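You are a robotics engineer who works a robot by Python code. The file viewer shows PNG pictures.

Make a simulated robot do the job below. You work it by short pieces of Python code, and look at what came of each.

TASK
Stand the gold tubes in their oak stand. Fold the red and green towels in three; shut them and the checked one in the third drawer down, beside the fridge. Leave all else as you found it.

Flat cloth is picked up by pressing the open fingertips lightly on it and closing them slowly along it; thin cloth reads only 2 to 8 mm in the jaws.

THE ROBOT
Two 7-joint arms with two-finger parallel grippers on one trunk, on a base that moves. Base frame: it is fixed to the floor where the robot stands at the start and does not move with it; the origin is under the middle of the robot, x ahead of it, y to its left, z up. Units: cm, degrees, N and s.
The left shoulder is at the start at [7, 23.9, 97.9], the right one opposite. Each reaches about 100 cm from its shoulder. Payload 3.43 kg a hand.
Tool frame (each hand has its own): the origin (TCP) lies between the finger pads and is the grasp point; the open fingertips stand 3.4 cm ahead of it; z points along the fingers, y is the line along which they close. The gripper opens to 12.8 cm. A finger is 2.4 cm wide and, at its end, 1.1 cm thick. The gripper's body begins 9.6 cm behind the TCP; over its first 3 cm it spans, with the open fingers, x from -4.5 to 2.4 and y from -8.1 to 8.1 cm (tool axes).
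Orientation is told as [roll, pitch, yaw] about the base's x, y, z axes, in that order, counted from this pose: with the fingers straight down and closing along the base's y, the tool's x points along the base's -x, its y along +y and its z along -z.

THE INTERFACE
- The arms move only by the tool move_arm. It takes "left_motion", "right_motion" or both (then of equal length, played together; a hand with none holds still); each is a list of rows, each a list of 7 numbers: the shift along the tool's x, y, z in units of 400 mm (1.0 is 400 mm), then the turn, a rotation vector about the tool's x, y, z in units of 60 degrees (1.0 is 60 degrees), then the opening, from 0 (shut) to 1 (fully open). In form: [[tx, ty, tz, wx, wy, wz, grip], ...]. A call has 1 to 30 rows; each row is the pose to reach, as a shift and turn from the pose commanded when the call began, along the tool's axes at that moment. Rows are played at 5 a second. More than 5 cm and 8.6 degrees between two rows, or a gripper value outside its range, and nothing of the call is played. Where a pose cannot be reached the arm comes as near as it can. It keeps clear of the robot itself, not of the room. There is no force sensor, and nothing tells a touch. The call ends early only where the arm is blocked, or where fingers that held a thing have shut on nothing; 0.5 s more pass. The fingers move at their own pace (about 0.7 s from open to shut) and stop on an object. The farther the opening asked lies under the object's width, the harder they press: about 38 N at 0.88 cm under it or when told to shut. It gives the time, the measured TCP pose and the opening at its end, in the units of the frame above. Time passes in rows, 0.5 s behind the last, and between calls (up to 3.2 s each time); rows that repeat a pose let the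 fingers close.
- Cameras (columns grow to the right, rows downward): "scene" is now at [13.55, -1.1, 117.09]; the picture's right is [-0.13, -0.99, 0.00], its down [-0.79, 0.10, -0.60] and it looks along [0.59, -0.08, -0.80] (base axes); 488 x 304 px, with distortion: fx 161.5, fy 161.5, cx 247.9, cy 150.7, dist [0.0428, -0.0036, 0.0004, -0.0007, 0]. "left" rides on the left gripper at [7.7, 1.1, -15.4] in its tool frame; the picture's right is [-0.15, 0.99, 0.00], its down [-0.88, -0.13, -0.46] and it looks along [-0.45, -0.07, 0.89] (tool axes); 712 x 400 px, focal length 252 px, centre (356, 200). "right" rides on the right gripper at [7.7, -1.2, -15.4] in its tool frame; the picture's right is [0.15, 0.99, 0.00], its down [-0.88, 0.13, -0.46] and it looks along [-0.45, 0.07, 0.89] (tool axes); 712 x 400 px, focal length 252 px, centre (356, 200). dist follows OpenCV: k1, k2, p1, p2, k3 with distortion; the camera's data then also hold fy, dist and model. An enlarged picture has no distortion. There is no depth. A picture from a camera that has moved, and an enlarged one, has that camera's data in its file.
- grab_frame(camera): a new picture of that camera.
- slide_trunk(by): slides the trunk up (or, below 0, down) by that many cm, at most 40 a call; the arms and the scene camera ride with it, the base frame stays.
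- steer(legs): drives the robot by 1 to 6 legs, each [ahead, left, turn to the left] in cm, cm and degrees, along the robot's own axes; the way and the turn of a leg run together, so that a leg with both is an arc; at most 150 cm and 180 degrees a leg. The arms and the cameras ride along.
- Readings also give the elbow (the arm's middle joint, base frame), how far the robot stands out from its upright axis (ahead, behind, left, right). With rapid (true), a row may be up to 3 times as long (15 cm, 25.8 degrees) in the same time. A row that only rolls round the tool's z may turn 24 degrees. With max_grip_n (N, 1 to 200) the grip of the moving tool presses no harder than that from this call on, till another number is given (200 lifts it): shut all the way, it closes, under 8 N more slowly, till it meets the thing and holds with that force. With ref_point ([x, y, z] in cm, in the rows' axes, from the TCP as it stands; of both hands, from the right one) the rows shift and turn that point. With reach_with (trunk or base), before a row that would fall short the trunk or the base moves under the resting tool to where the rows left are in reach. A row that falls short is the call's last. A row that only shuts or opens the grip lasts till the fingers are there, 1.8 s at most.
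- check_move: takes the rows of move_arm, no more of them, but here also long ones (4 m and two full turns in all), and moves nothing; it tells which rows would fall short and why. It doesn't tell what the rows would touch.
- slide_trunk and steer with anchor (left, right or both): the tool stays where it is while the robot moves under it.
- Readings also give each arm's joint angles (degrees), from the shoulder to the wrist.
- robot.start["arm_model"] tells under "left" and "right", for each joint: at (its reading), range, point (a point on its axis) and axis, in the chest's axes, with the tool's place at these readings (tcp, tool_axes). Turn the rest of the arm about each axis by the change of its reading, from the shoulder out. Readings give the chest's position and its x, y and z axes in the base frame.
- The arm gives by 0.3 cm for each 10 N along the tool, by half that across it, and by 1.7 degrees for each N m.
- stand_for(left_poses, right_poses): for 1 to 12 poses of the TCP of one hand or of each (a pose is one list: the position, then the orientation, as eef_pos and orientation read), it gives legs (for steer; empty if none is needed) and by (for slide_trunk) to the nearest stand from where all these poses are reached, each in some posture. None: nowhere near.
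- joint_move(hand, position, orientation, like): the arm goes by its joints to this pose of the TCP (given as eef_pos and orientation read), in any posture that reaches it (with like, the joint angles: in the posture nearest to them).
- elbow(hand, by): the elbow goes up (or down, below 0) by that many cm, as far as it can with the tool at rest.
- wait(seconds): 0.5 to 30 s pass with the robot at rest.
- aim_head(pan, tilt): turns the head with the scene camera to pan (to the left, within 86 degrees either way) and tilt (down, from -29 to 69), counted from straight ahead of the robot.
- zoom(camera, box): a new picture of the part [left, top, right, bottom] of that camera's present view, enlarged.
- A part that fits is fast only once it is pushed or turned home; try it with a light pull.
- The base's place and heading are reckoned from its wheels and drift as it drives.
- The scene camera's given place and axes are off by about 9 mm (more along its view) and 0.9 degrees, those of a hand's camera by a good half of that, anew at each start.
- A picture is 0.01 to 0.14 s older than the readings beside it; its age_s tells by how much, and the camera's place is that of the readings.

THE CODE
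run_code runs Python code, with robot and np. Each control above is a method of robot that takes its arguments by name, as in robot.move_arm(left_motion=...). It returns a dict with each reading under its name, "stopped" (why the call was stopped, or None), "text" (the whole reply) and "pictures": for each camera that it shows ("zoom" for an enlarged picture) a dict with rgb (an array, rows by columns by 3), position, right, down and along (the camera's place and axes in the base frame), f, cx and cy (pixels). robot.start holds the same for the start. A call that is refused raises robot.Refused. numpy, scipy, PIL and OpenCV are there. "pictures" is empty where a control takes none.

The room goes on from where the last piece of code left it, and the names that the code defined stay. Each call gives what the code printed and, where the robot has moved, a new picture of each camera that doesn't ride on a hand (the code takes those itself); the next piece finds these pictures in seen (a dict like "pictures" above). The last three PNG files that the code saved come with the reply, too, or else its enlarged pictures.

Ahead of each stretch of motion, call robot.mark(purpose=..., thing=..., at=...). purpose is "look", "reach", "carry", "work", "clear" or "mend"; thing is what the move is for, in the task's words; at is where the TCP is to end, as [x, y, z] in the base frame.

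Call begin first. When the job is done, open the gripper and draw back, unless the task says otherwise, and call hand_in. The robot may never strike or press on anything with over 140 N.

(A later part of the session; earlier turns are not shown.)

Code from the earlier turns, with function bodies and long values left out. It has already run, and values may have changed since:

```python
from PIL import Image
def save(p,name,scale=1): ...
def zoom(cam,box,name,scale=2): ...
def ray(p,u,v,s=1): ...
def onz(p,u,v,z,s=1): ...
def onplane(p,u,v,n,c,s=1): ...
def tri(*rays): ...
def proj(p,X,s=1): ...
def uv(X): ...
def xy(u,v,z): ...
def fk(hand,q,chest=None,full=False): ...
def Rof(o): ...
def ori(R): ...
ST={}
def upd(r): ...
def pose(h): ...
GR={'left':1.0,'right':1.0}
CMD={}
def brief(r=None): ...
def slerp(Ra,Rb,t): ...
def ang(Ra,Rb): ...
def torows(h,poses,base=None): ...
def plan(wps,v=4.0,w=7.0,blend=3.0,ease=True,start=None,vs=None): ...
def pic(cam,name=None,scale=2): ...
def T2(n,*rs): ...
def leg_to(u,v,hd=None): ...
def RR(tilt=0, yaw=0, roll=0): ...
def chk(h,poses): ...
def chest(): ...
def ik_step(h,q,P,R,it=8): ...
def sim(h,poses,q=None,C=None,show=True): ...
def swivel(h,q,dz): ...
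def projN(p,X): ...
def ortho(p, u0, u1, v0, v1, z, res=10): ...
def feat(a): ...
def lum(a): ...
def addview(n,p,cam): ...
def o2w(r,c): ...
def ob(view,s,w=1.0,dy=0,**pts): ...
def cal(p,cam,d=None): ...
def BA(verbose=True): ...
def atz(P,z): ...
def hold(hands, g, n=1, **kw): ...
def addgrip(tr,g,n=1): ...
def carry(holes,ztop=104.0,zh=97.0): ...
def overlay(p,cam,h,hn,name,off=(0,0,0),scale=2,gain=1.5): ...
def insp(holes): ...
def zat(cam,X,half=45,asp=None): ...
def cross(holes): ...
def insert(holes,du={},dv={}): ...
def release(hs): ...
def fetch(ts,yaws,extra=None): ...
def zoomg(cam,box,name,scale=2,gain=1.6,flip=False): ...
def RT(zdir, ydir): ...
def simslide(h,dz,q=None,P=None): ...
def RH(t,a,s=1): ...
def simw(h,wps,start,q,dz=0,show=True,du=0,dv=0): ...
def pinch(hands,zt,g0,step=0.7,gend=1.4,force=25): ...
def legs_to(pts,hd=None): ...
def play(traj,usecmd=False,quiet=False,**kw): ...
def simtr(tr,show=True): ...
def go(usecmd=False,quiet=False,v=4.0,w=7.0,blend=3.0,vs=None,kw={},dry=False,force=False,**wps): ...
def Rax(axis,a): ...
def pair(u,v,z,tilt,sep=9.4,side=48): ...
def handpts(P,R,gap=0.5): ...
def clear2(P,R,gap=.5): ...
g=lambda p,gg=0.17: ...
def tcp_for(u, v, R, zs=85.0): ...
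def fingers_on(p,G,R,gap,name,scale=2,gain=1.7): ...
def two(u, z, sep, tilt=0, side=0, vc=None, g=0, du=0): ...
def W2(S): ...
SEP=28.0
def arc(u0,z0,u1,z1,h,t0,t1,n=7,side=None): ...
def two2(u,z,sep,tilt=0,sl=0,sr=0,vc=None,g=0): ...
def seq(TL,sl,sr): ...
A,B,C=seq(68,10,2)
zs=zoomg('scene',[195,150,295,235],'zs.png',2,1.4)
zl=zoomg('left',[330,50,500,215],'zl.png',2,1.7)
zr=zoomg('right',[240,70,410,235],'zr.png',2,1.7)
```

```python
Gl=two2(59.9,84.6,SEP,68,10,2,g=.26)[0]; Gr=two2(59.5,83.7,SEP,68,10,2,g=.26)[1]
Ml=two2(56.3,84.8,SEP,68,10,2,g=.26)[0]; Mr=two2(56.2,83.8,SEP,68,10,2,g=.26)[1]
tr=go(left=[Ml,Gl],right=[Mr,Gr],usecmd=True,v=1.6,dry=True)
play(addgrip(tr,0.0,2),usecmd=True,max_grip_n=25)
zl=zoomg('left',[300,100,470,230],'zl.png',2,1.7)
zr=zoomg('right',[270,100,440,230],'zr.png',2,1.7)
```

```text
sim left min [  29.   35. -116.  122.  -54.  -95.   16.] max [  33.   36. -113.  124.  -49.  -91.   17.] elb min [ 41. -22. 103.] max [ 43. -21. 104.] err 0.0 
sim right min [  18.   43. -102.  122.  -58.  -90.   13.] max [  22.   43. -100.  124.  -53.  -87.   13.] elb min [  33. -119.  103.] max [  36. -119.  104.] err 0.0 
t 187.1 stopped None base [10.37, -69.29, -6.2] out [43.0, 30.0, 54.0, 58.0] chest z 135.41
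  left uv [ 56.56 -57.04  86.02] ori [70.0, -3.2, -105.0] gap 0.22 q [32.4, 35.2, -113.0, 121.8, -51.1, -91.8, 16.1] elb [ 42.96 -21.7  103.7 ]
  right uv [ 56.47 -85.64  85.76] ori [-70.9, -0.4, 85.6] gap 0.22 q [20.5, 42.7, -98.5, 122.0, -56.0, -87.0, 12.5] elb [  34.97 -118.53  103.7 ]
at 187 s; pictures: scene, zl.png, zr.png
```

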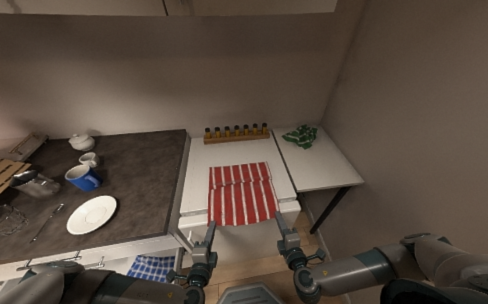

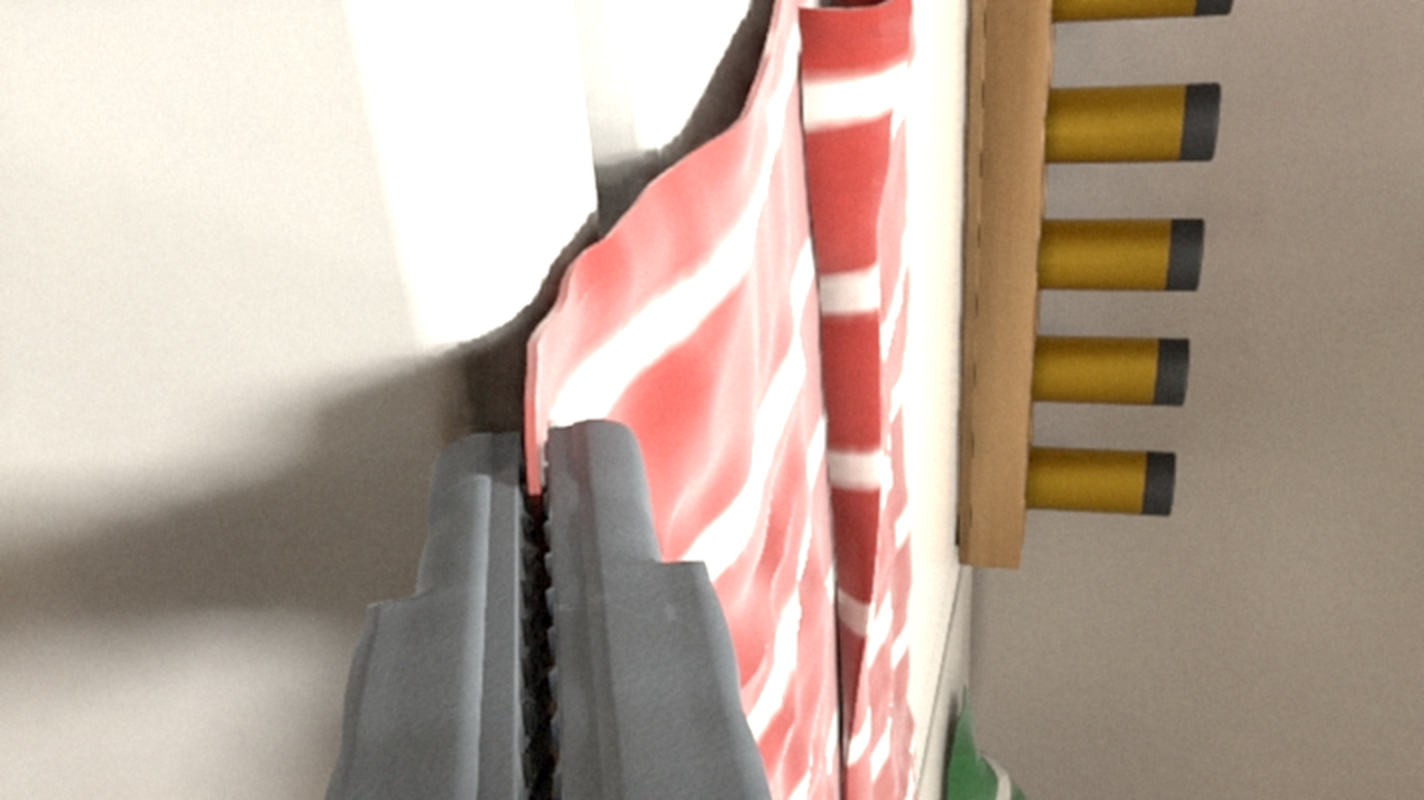

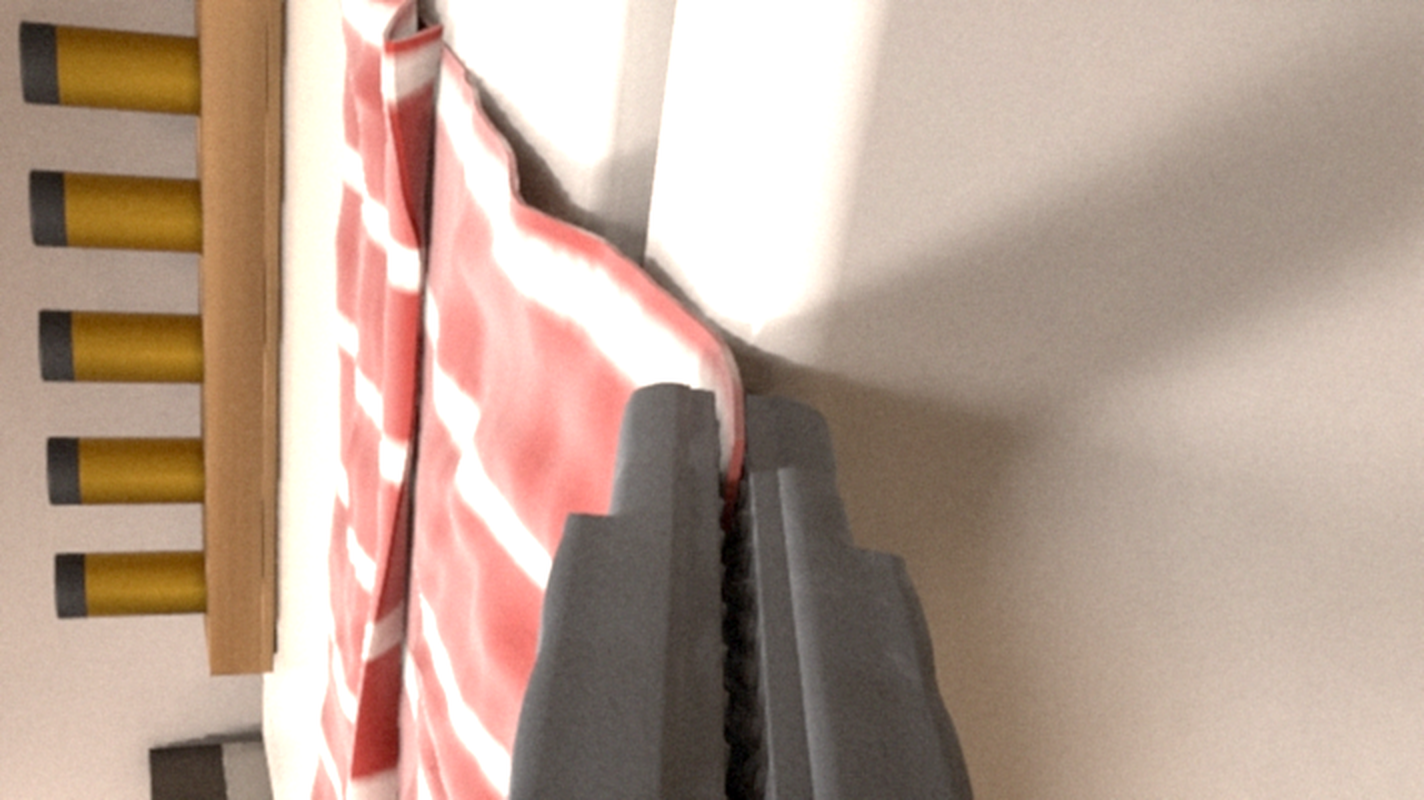

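```python
vc=-71.7
C=[(two2(59.9,87,SEP,63,10,2,vc)[0],two2(59.5,86.6,SEP,63,10,2,vc)[1]),two2(61,90,SEP,50,10,2,vc),two2(65,95,SEP,30,10,7,vc),two2(72,98.3,SEP,13,12,12,vc),two2(79.5,97,SEP,1,12,12,vc),two2(85,92.3,SEP,-8,12,12,vc),two2(87.0,88.6,SEP,-13,12,12,vc)]
tr=go(**W2(C),usecmd=True,dry=True,vs=[2,3,3,3,3,3,2])
robot.mark(purpose='work',thing='fold the red towel in three (second third)',at=[float(x) for x in C[-1][1][0]])
if simtr(tr,show=False): play(tr,usecmd=True)
pl=cal(pic('left','l.png',2),'left'); pr=cal(pic('right','r.png',2),'right')
zs=zoomg('scene',[195,150,295,235],'zs.png',2,1.4)
```

```text
sim left min [  34.   14. -112.   47.  -46.  -92.  -58.] max [ 71.  40. -81. 141.  90. -78.  15.] elb min [ 43. -37. 105.] max [ 64. -19. 124.] err 0.0 
sim right min [ 22.  19. -98.  47. -50. -91. -64.] max [ 67.  50. -71. 143.  85. -81.  11.] elb min [  35. -122.  105.] max [  62. -103.  122.] err 0.0 
t 192.0 stopped None base [10.37, -69.3, -6.2] out [82.0, 30.0, 41.0, 45.0] chest z 135.35
  left uv [ 87.79 -56.91  91.74] ori [-12.5, -11.7, -93.1] gap 0.19 q [68.7, 16.9, -79.0, 53.5, 87.8, -84.1, -54.2] elb [ 63.61 -34.75 120.8 ]
  right uv [ 87.89 -86.54  91.72] ori [13.0, -11.5, 81.1] gap 0.19 q [66.0, 21.3, -71.5, 52.8, 83.1, -88.9, -60.7] elb [  61.69 -104.71  119.7 ]
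at 192 s; pictures: scene, l.png, r.png, zs.png
```

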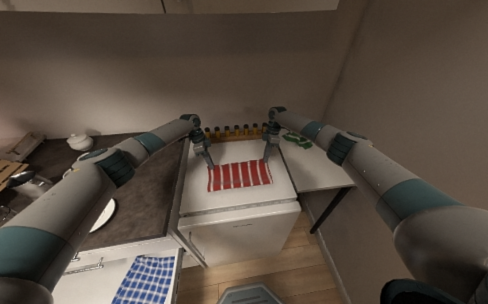

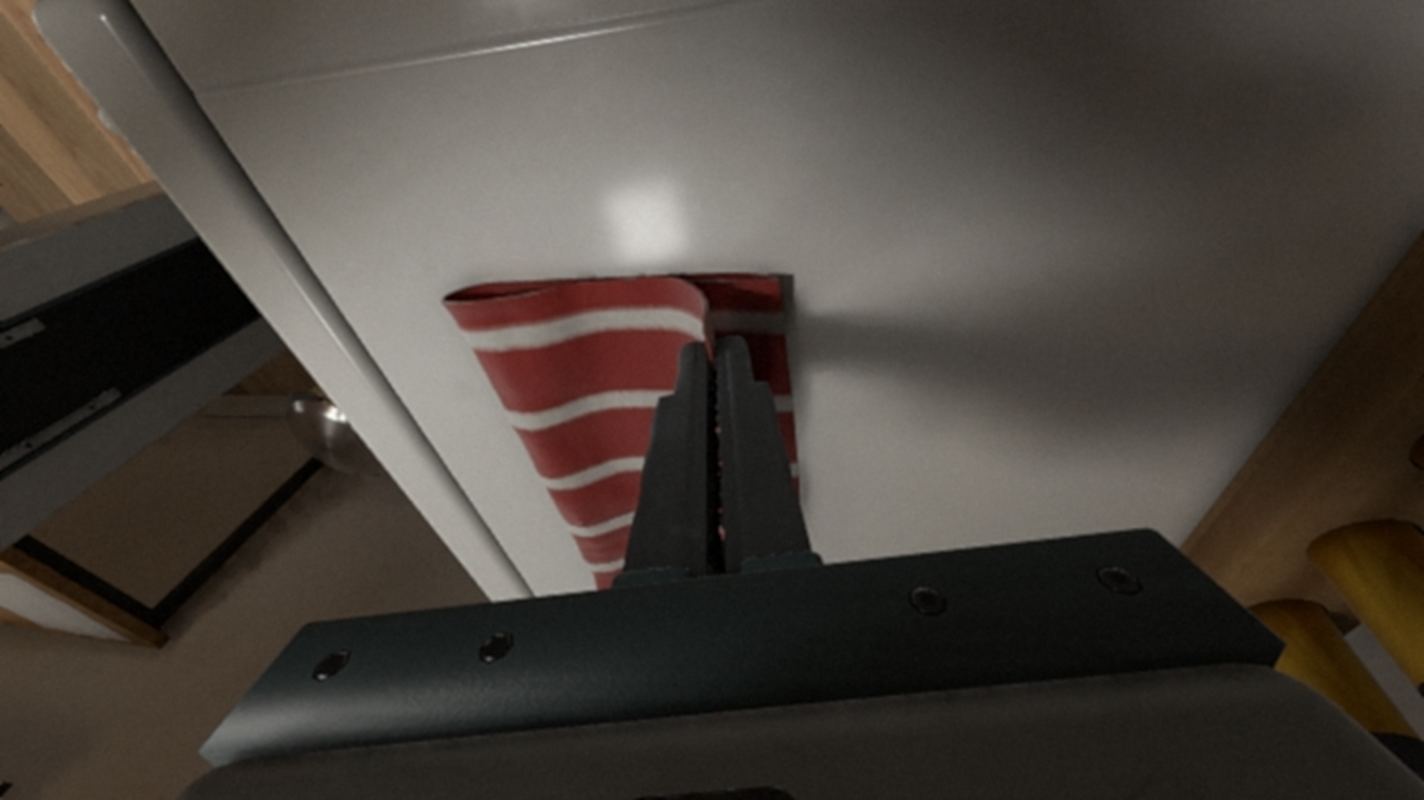

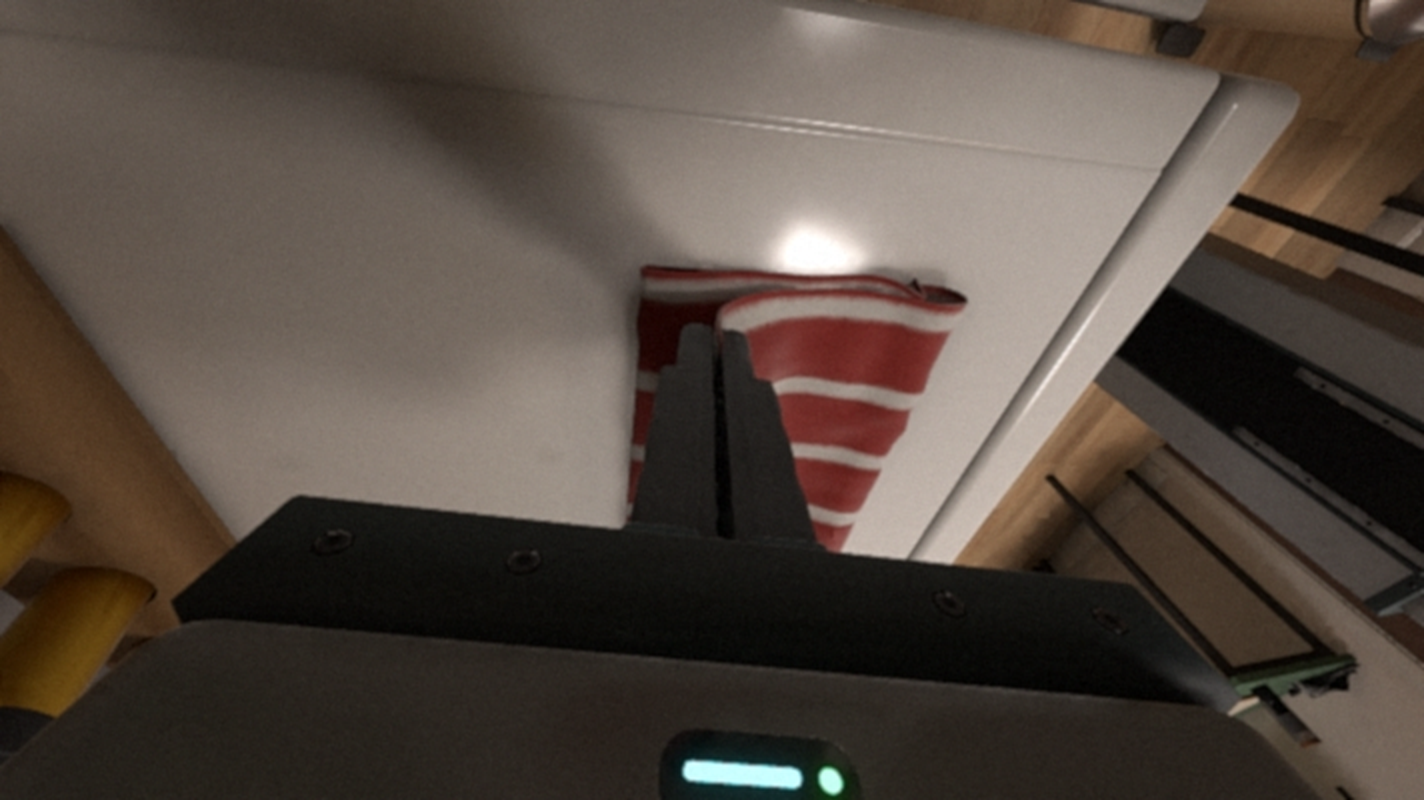

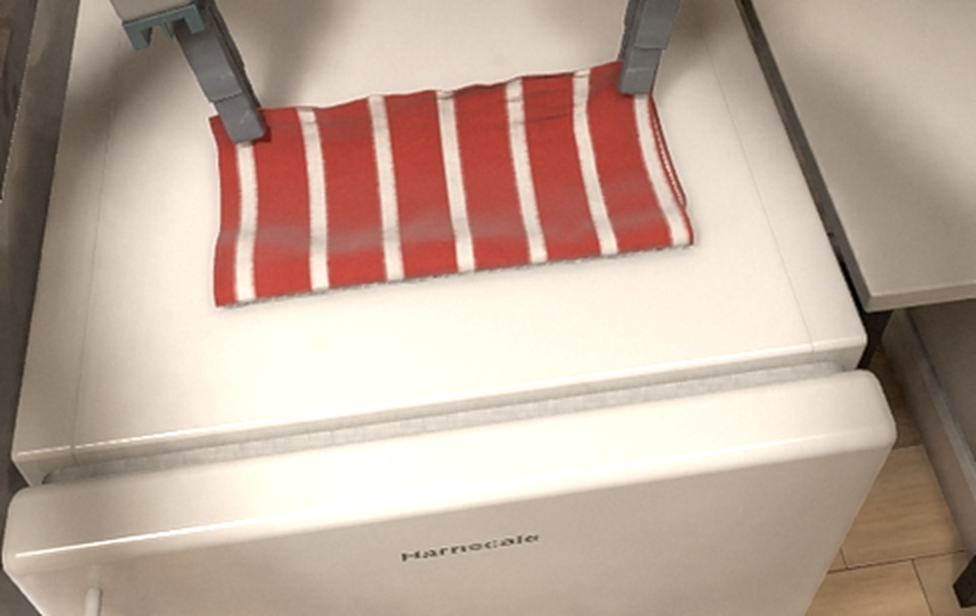

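```python
T2('L crease2',ray(pl,444,298,2),ray(zs,217,305,2))
T2('R crease2',ray(pr,967,299,2),ray(zs,694,243,2))
for n,p,pts in[('L',pl,[(779,277),(784,330),(790,400)]),('R',pr,[(643,268),(638,330),(635,380)])]:
    for x,y in pts: print(n,'crease1',uv(onz(p,x,y,85.4,2)).round(2))
zl=zoomg('left',[210,110,420,228],'zl.png',2,1.9)
zr=zoomg('right',[295,105,505,223],'zr.png',2,1.9)
```

```text
L crease2 uv [ 74.33 -55.2   86.35] [0.09, 0.09]
R crease2 uv [ 74.41 -87.58  86.3 ] [0.1, 0.1]
L crease1 [ 89.55 -55.35  85.4 ]
L crease1 [ 89.63 -57.9   85.4 ]
L crease1 [ 89.72 -61.94  85.4 ]
R crease1 [ 89.66 -87.95  85.4 ]
R crease1 [ 89.73 -84.98  85.4 ]
R crease1 [ 89.75 -82.16  85.4 ]
at 192 s; pictures: zl.png, zr.png
```

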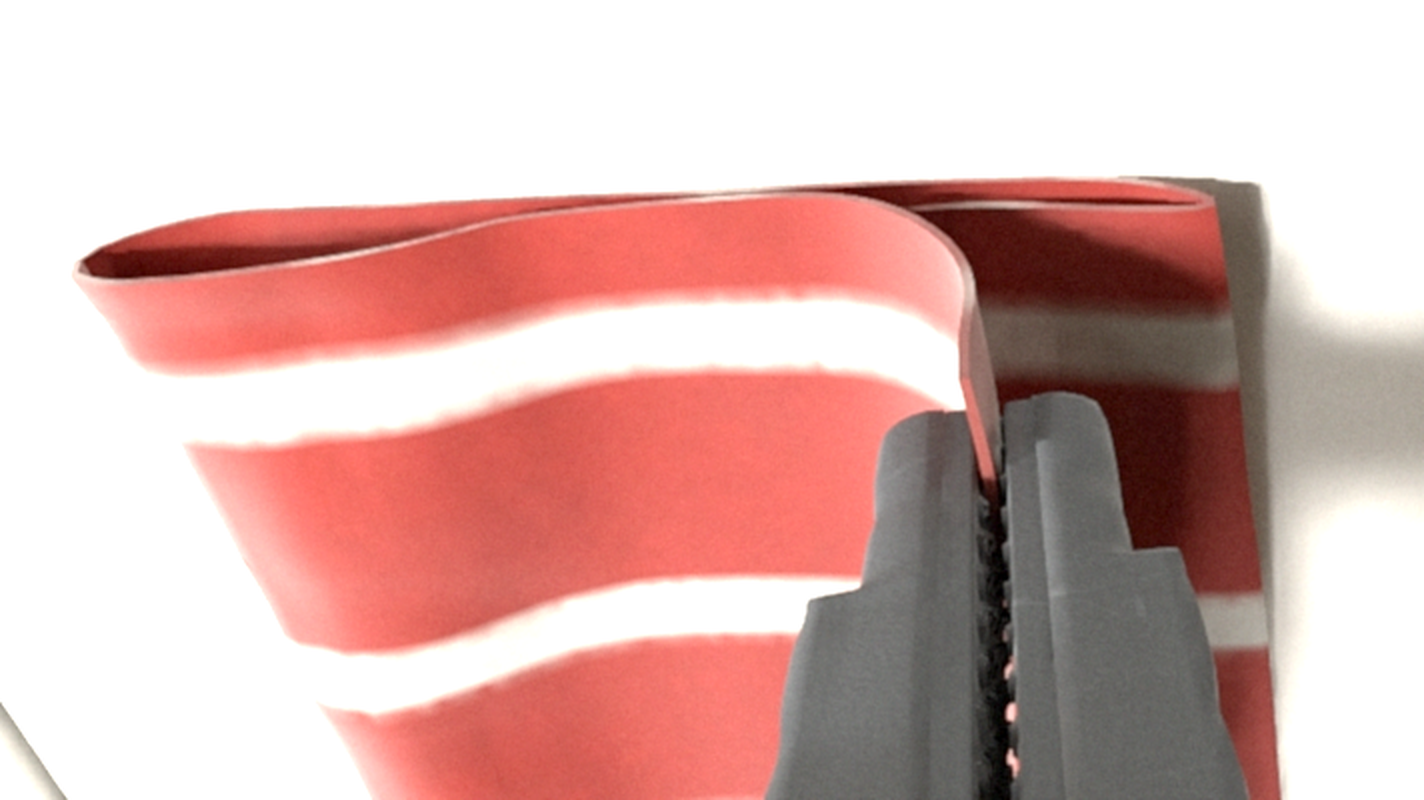

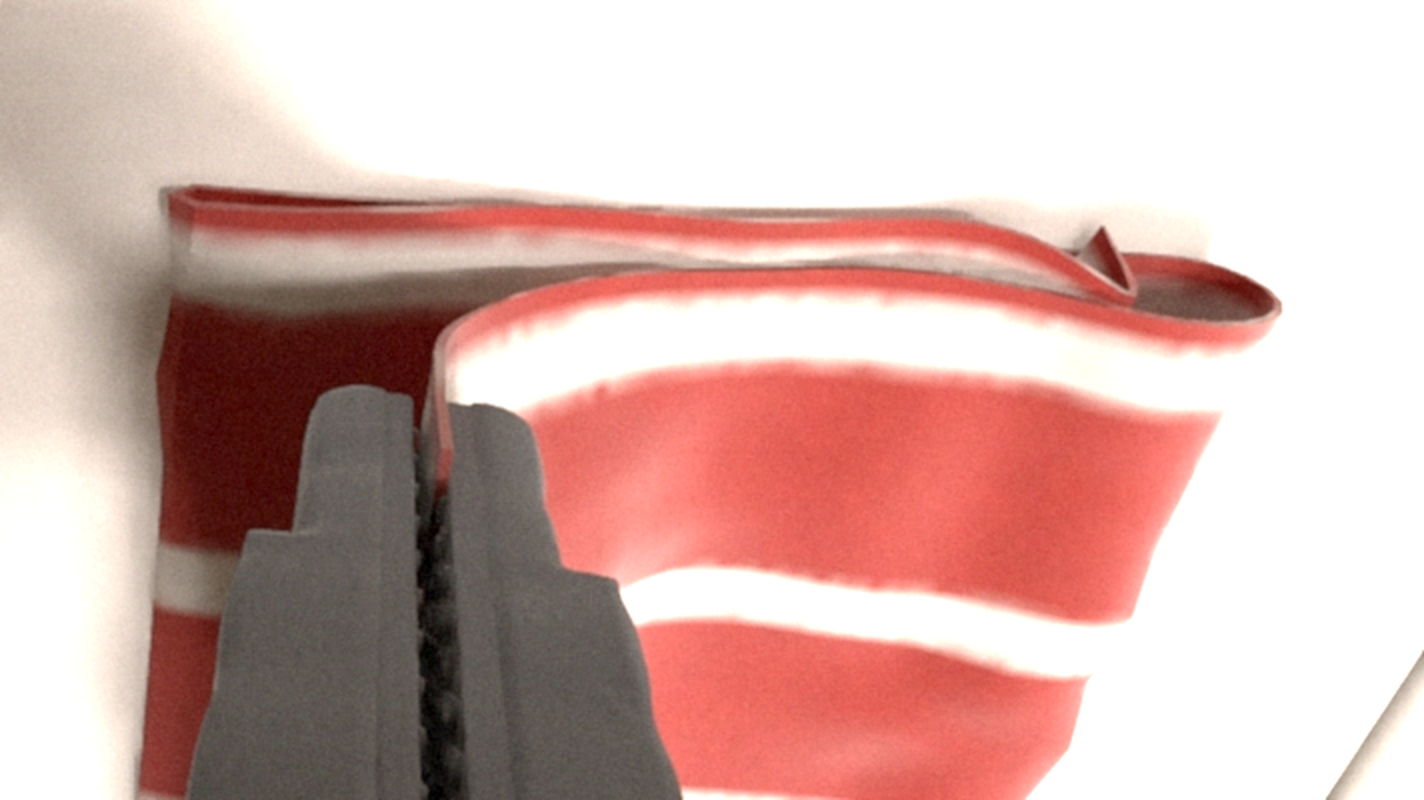

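```python
S=[two2(87.9,86.3,SEP,-10,11,11,vc,g=0)]
go(**W2(S),usecmd=True,v=1.5,quiet=True)
robot.mark(purpose='reach',thing='folded red towel, all three layers at its far side',at=[float(x) for x in two2(88.6,85.4,SEP,-4,8,8,vc)[1][0]])
S=[two2(89.0,86.35,SEP,-9,11,11,vc,g=2/12.8),two2(88.65,87.5,SEP,-4,8,8,vc,g=4.35/12.8)]
go(**W2(S),usecmd=True,v=0.8,blend=0.5)
zl=zoomg('left',[210,110,440,240],'zl.png',2,1.9)
zr=zoomg('right',[275,105,505,235],'zr.png',2,1.9)
zs=zoomg('scene',[195,140,295,205],'zs.png',2,1.4)
```

```text
t 195.3 stopped None base [10.37, -69.3, -6.2] out [79.0, 30.0, 42.0, 47.0] chest z 135.33
  left uv [ 88.89 -57.1   90.78] ori [-3.4, -7.7, -95.0] gap 4.32 q [68.5, 18.4, -81.5, 60.9, 79.3, -78.4, -48.0] elb [ 63.3  -33.67 120.6 ]
  right uv [ 88.86 -86.29  90.83] ori [3.7, -7.4, 83.3] gap 4.32 q [65.9, 23.9, -75.5, 61.9, 76.7, -81.8, -54.5] elb [  61.07 -106.49  119.6 ]
at 195 s; pictures: scene, zl.png, zr.png, zs.png
```

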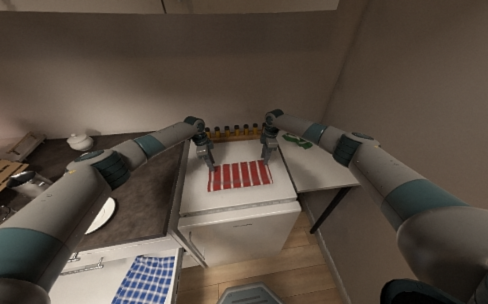

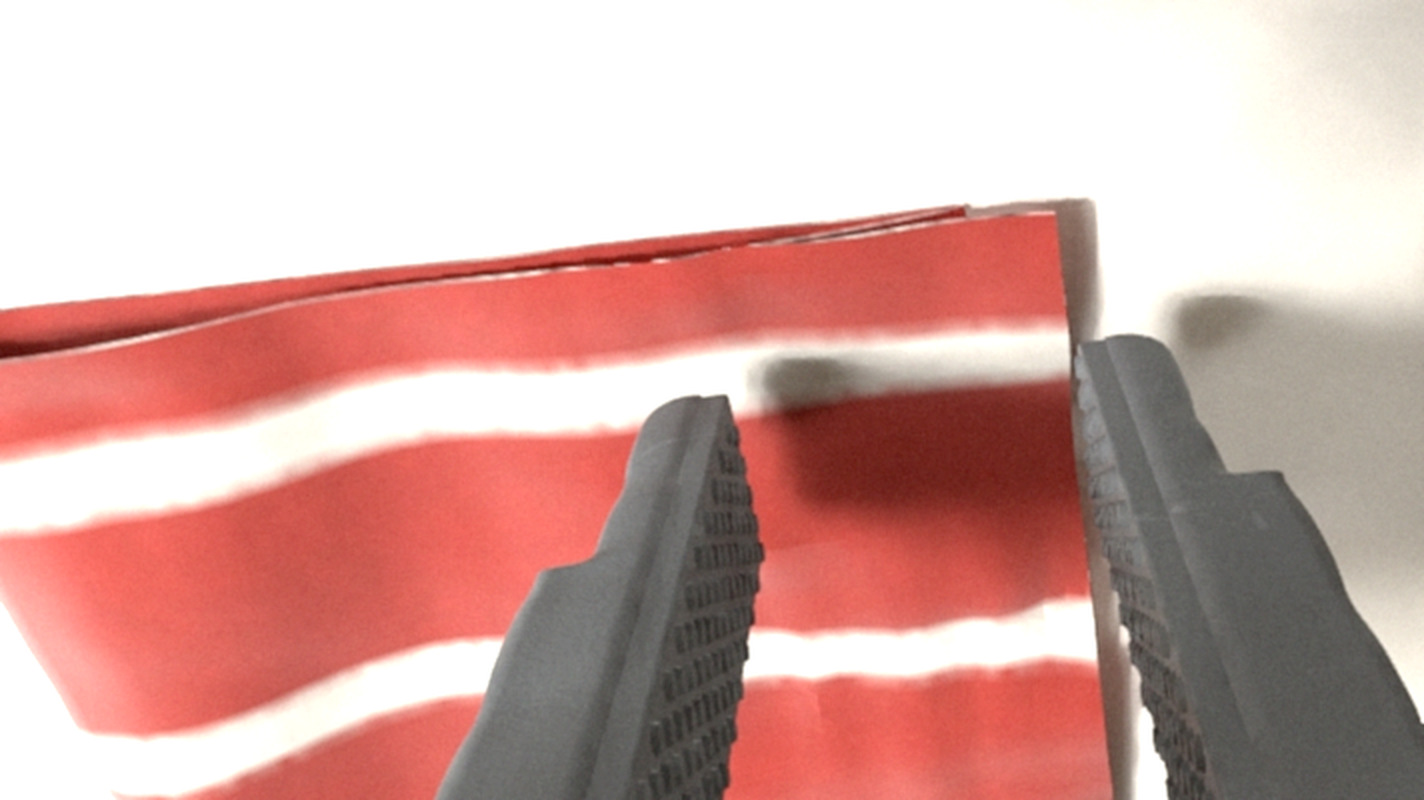

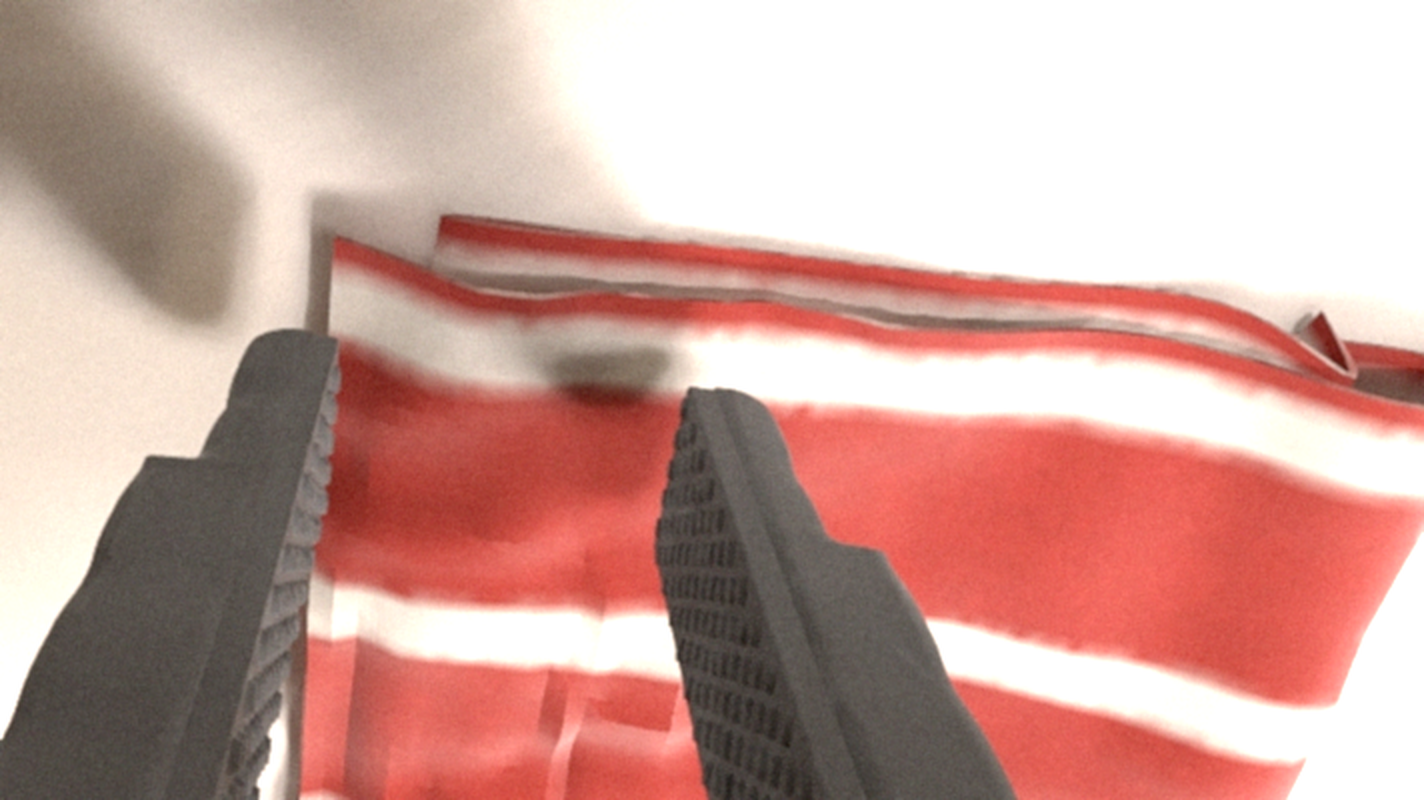

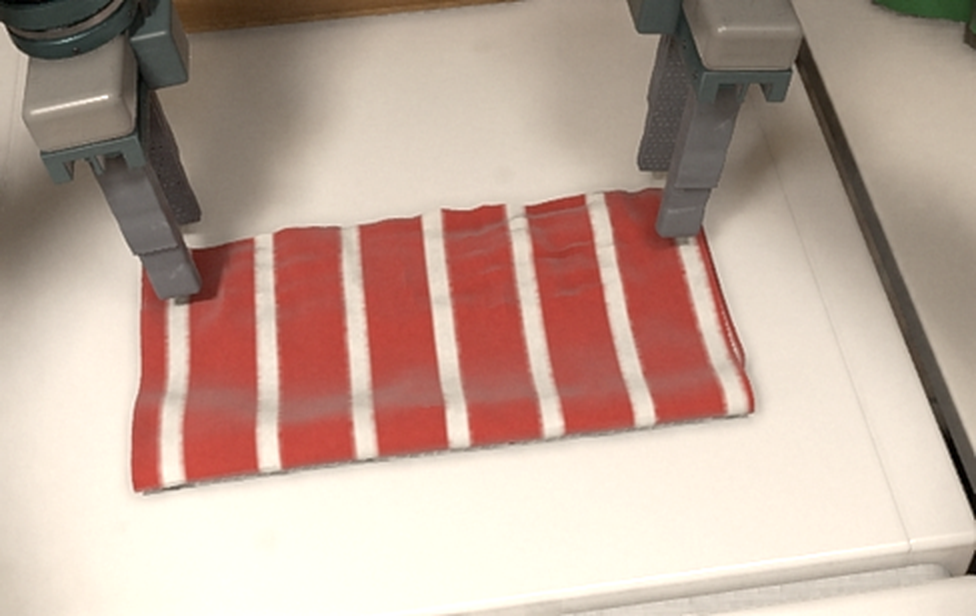

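```python
for n,p,pts in[('L hem',zl,[(1055,212),(1068,340),(1088,600)]),('R hem',zr,[(336,238),(328,330),(307,640)]),('L cr',zl,[(966,207)]),('R cr',zr,[(442,216)])]:
    for x,y in pts: print(n,uv(onz(p,x,y,85.6 if 'hem' in n else 85.4,2)).round(2))
```

```text
L hem [ 90.84 -55.21  85.6 ]
L hem [ 90.86 -57.09  85.6 ]
L hem [ 90.82 -61.57  85.6 ]
R hem [ 90.97 -87.63  85.6 ]
R hem [ 90.97 -86.29  85.6 ]
R hem [ 90.91 -80.95  85.6 ]
L cr [ 89.69 -55.08  85.4 ]
R cr [ 89.6  -88.03  85.4 ]
at 195 s; pictures: none, as the robot has not moved
```

```python
zt=85.0+0.1+1.2*np.sin(np.radians(8))+0.12
S=[two2(88.95,86.6,SEP,-4,8,8,vc,g=5.3/12.8),two2(88.95,zt,SEP,-4,8,8,vc,g=5.3/12.8)]
tr=plan(W2(S),v=1.0,blend=.4,start={h:(*CMD[h],GR[h]) for h in CMD})
for g in(4.6,3.9,3.2,2.5,1.9,1.4):
    a=two2(86.3+g/2,zt+(5.3-g)*0.03,SEP,-4,8,8,vc,g=g/12.8); tr['left'].append(a[0]); tr['right'].append(a[1])
a=two2(86.3+.4,zt+.15,SEP,-4,8,8,vc,g=0)
for _ in range(2): tr['left'].append(a[0]); tr['right'].append(a[1])
print(simtr(tr)); play(tr,usecmd=True,max_grip_n=25)
zl=zoomg('left',[250,110,440,217],'zl.png',2,1.9)
zr=zoomg('right',[275,105,465,212],'zr.png',2,1.9)
zs=zoomg('scene',[195,140,295,205],'zs.png',2,1.4)
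```

```text
sim left min [ 67.  16. -82.  55.  79. -79. -52.] max [ 68.  19. -81.  63.  80. -77. -47.] elb min [ 63. -35. 119.] max [ 64. -33. 120.] err 0.0 
sim right min [ 64.  22. -76.  56.  76. -81. -58.] max [ 66.  25. -75.  64.  77. -80. -54.] elb min [  60. -107.  118.] max [  62. -105.  119.] err 0.0 
True
t 198.3 stopped None base [10.37, -69.29, -6.2] out [77.0, 30.0, 43.0, 48.0] chest z 135.36
  left uv [ 86.94 -57.14  88.95] ori [-3.7, -7.8, -95.0] gap 0.36 q [67.1, 19.9, -83.2, 64.6, 79.0, -76.7, -45.6] elb [ 62.58 -32.54 119.7 ]
  right uv [ 86.94 -86.34  88.93] ori [3.5, -7.7, 83.3] gap 0.31 q [63.4, 25.7, -75.4, 66.0, 75.4, -80.3, -52.4] elb [  59.89 -107.71  118.3 ]
at 198 s; pictures: scene, zl.png, zr.png, zs.png
```

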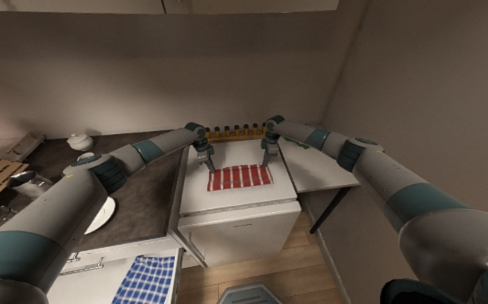

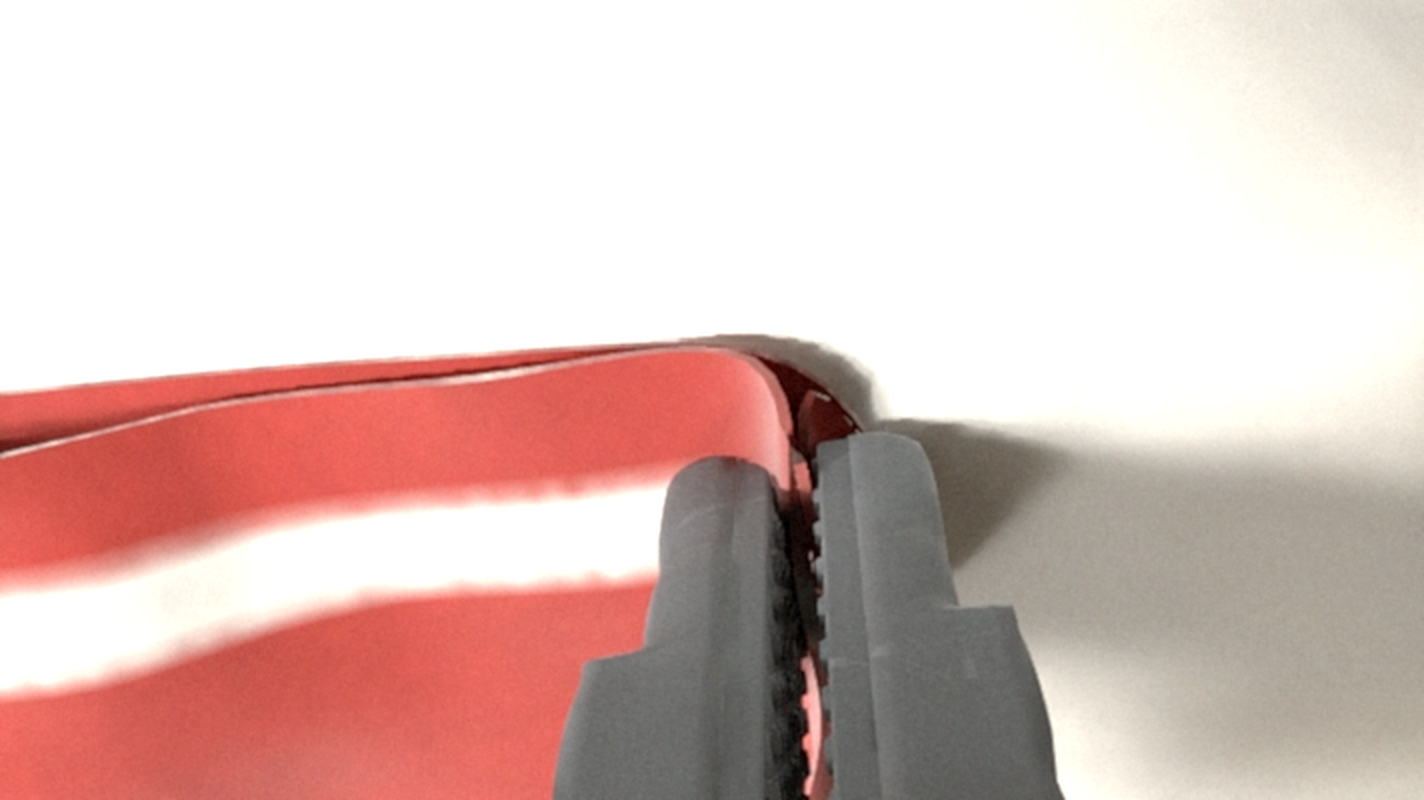

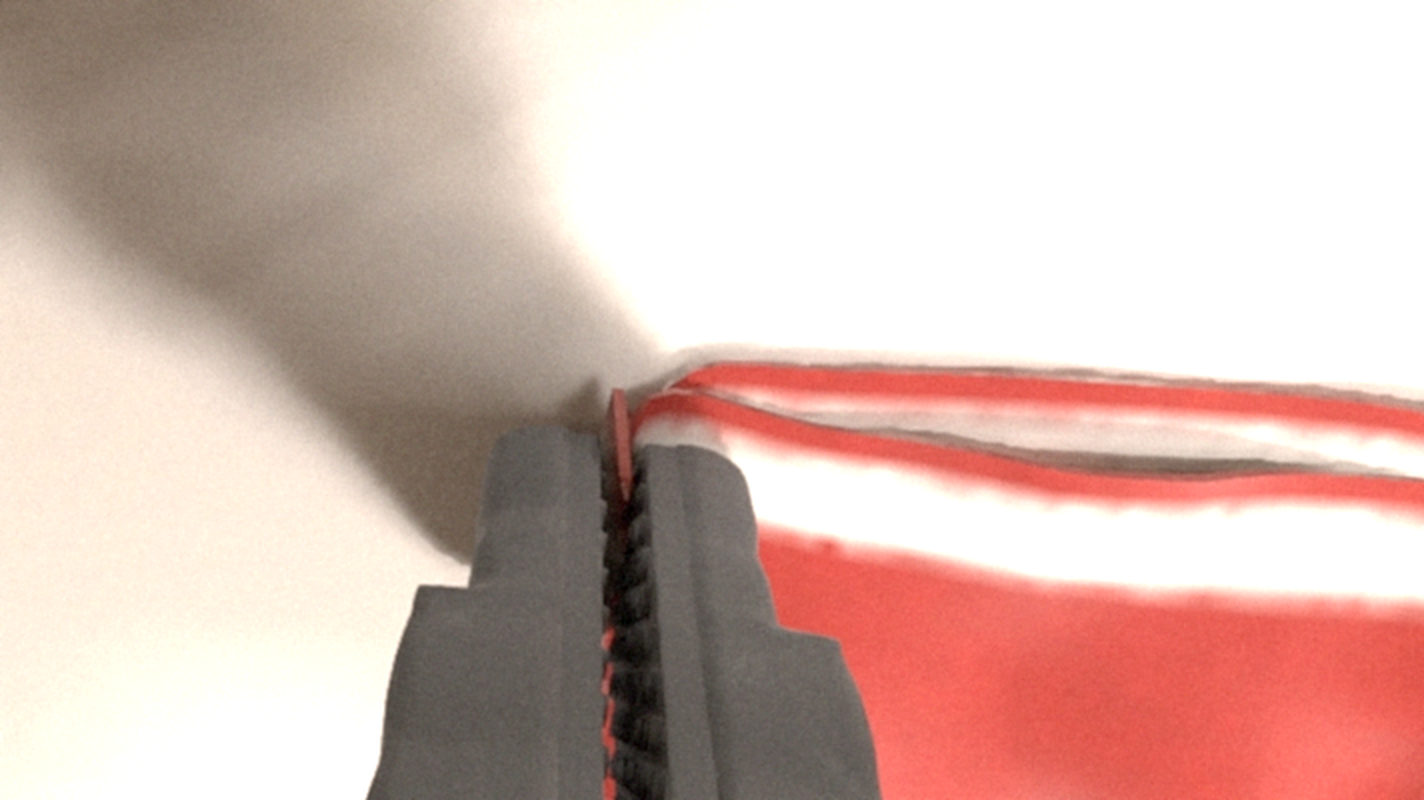

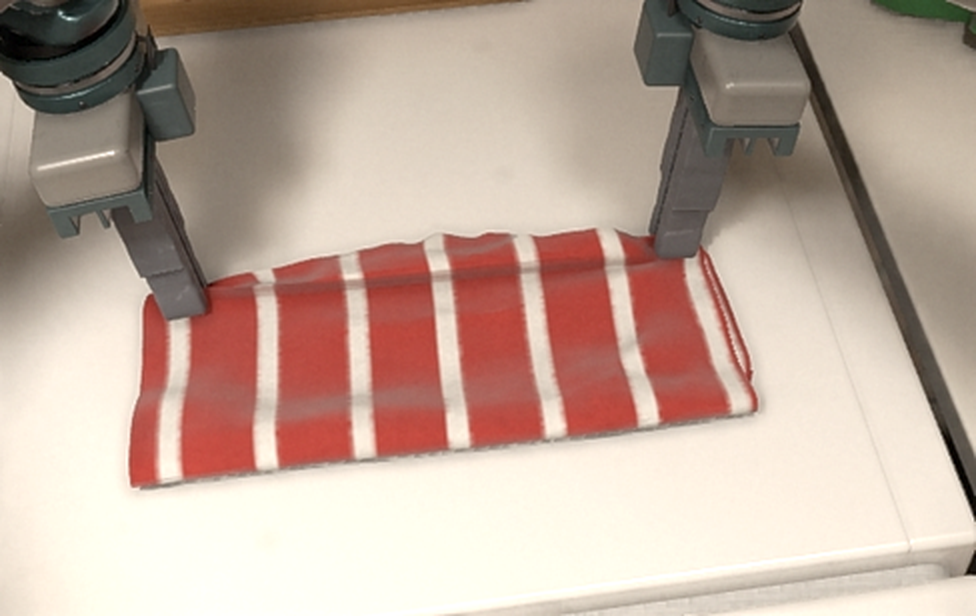

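```python
robot.mark(purpose='carry',thing='folded red towel to the third drawer',at=[float(x) for x in xy(54,22,51)])
S=[two2(86.3,88,SEP,-2,8,8,vc),two2(83.5,93,SEP,5,8,8,vc)]
go(**W2(S),usecmd=True,v=2)
pl=cal(pic('left','l.png',2),'left'); pr=cal(pic('right','r.png',2),'right')
zs=zoomg('scene',[195,140,295,205],'zs.png',2,1.4)
```

```text
t 200.1 stopped None base [10.37, -69.3, -6.2] out [72.0, 30.0, 50.0, 54.0] chest z 135.36
  left uv [ 83.14 -57.13  96.25] ori [5.4, -7.9, -96.1] gap 0.36 q [69.8, 29.1, -82.4, 89.9, 71.4, -77.8, -29.2] elb [ 61.11 -26.16 122.31]
  right uv [ 83.18 -86.28  96.26] ori [-5.2, -7.6, 84.4] gap 0.31 q [64.6, 35.1, -73.8, 90.8, 69.8, -81.8, -37.9] elb [  57.33 -114.11  120.4 ]
at 200 s; pictures: scene, l.png, r.png, zs.png
```

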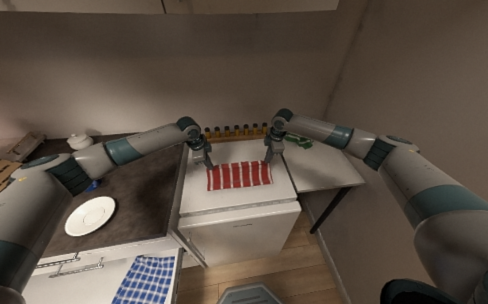

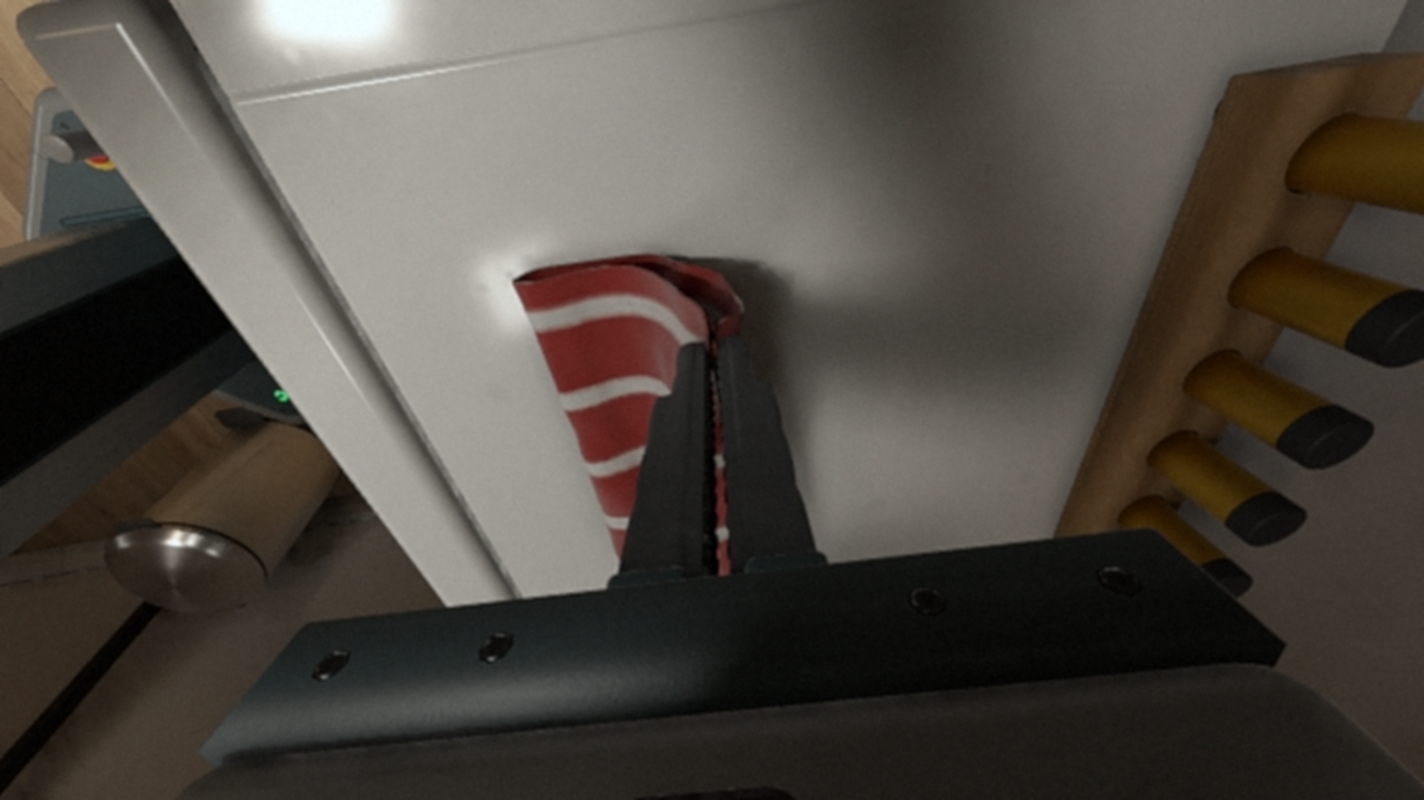

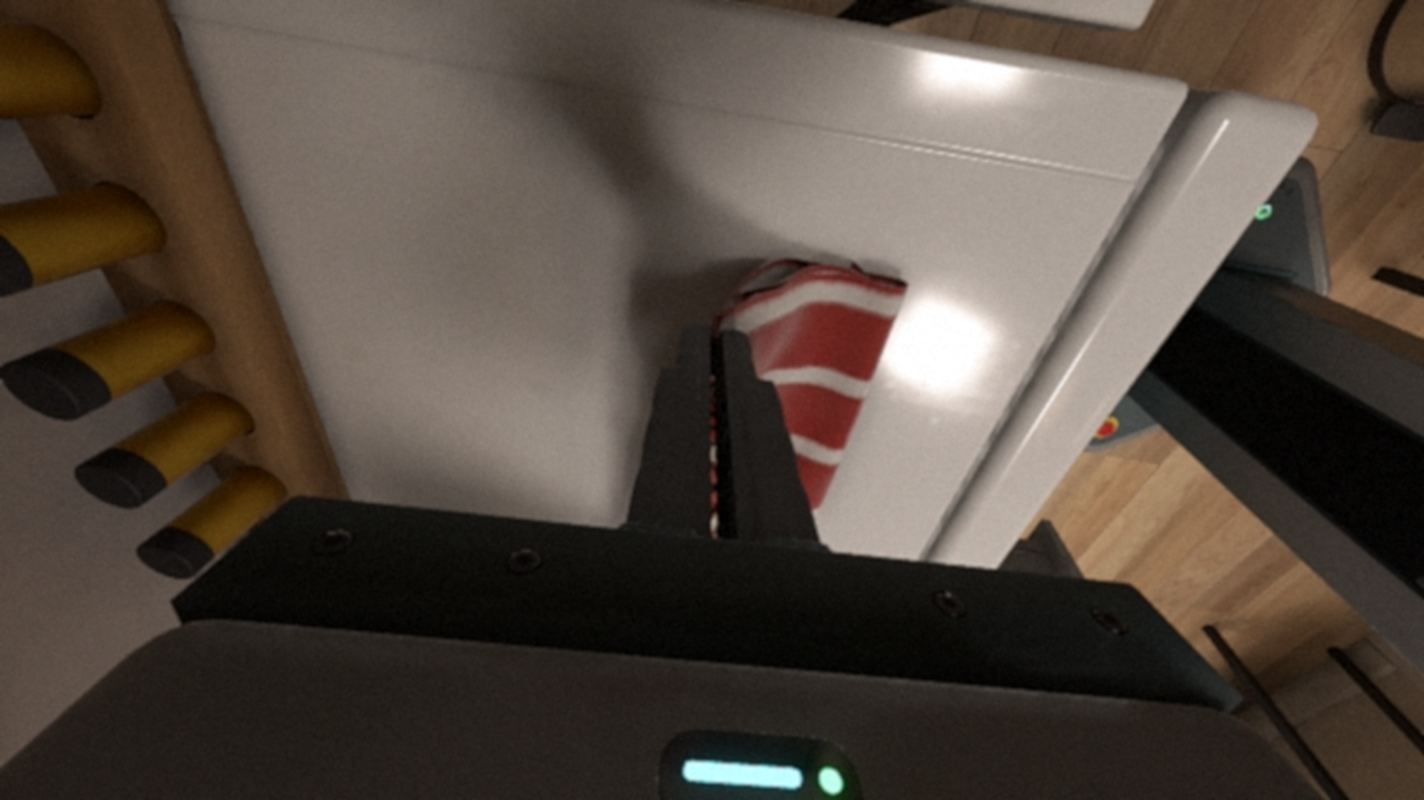

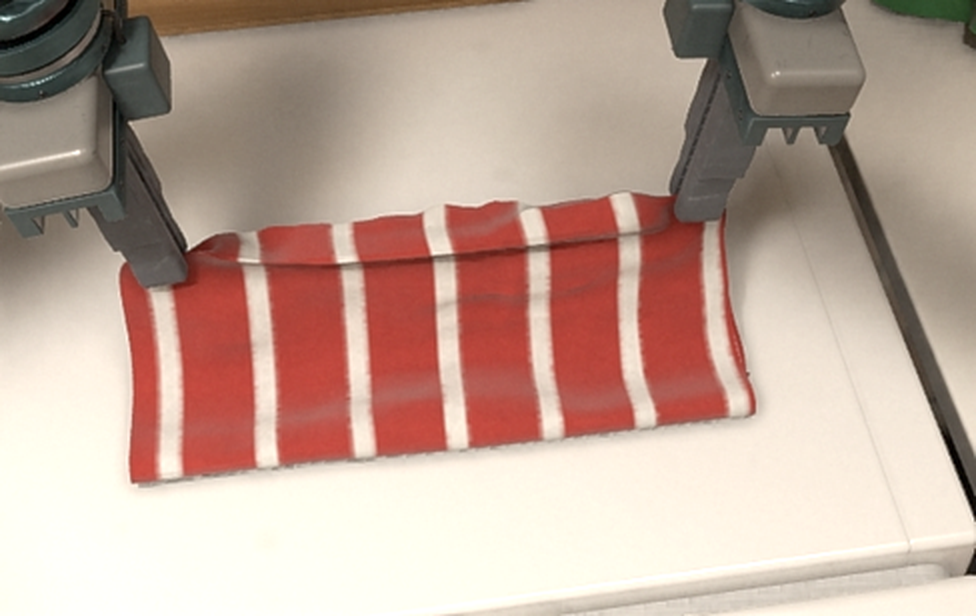

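```python
print({k:v for k,v in ST.items() if 'chest' in k or 'trunk' in k or 'stands' in k})
Image.fromarray(robot.start['pictures']['scene']['rgb']).resize((1464,912),Image.LANCZOS).save('st.png')
```

```text
{'trunk travel left (down, up)': [-83.4, 10.6], 'stands out': [72.0, 30.0, 50.0, 54.0], 'chest position': [10.64, -69.23, 135.36], 'chest axes': [[0.9939, -0.1104, -0.0048], [0.1104, 0.9939, 0.0002], [0.0047, -0.0007, 1.0]]}
at 200 s; pictures: st.png
```

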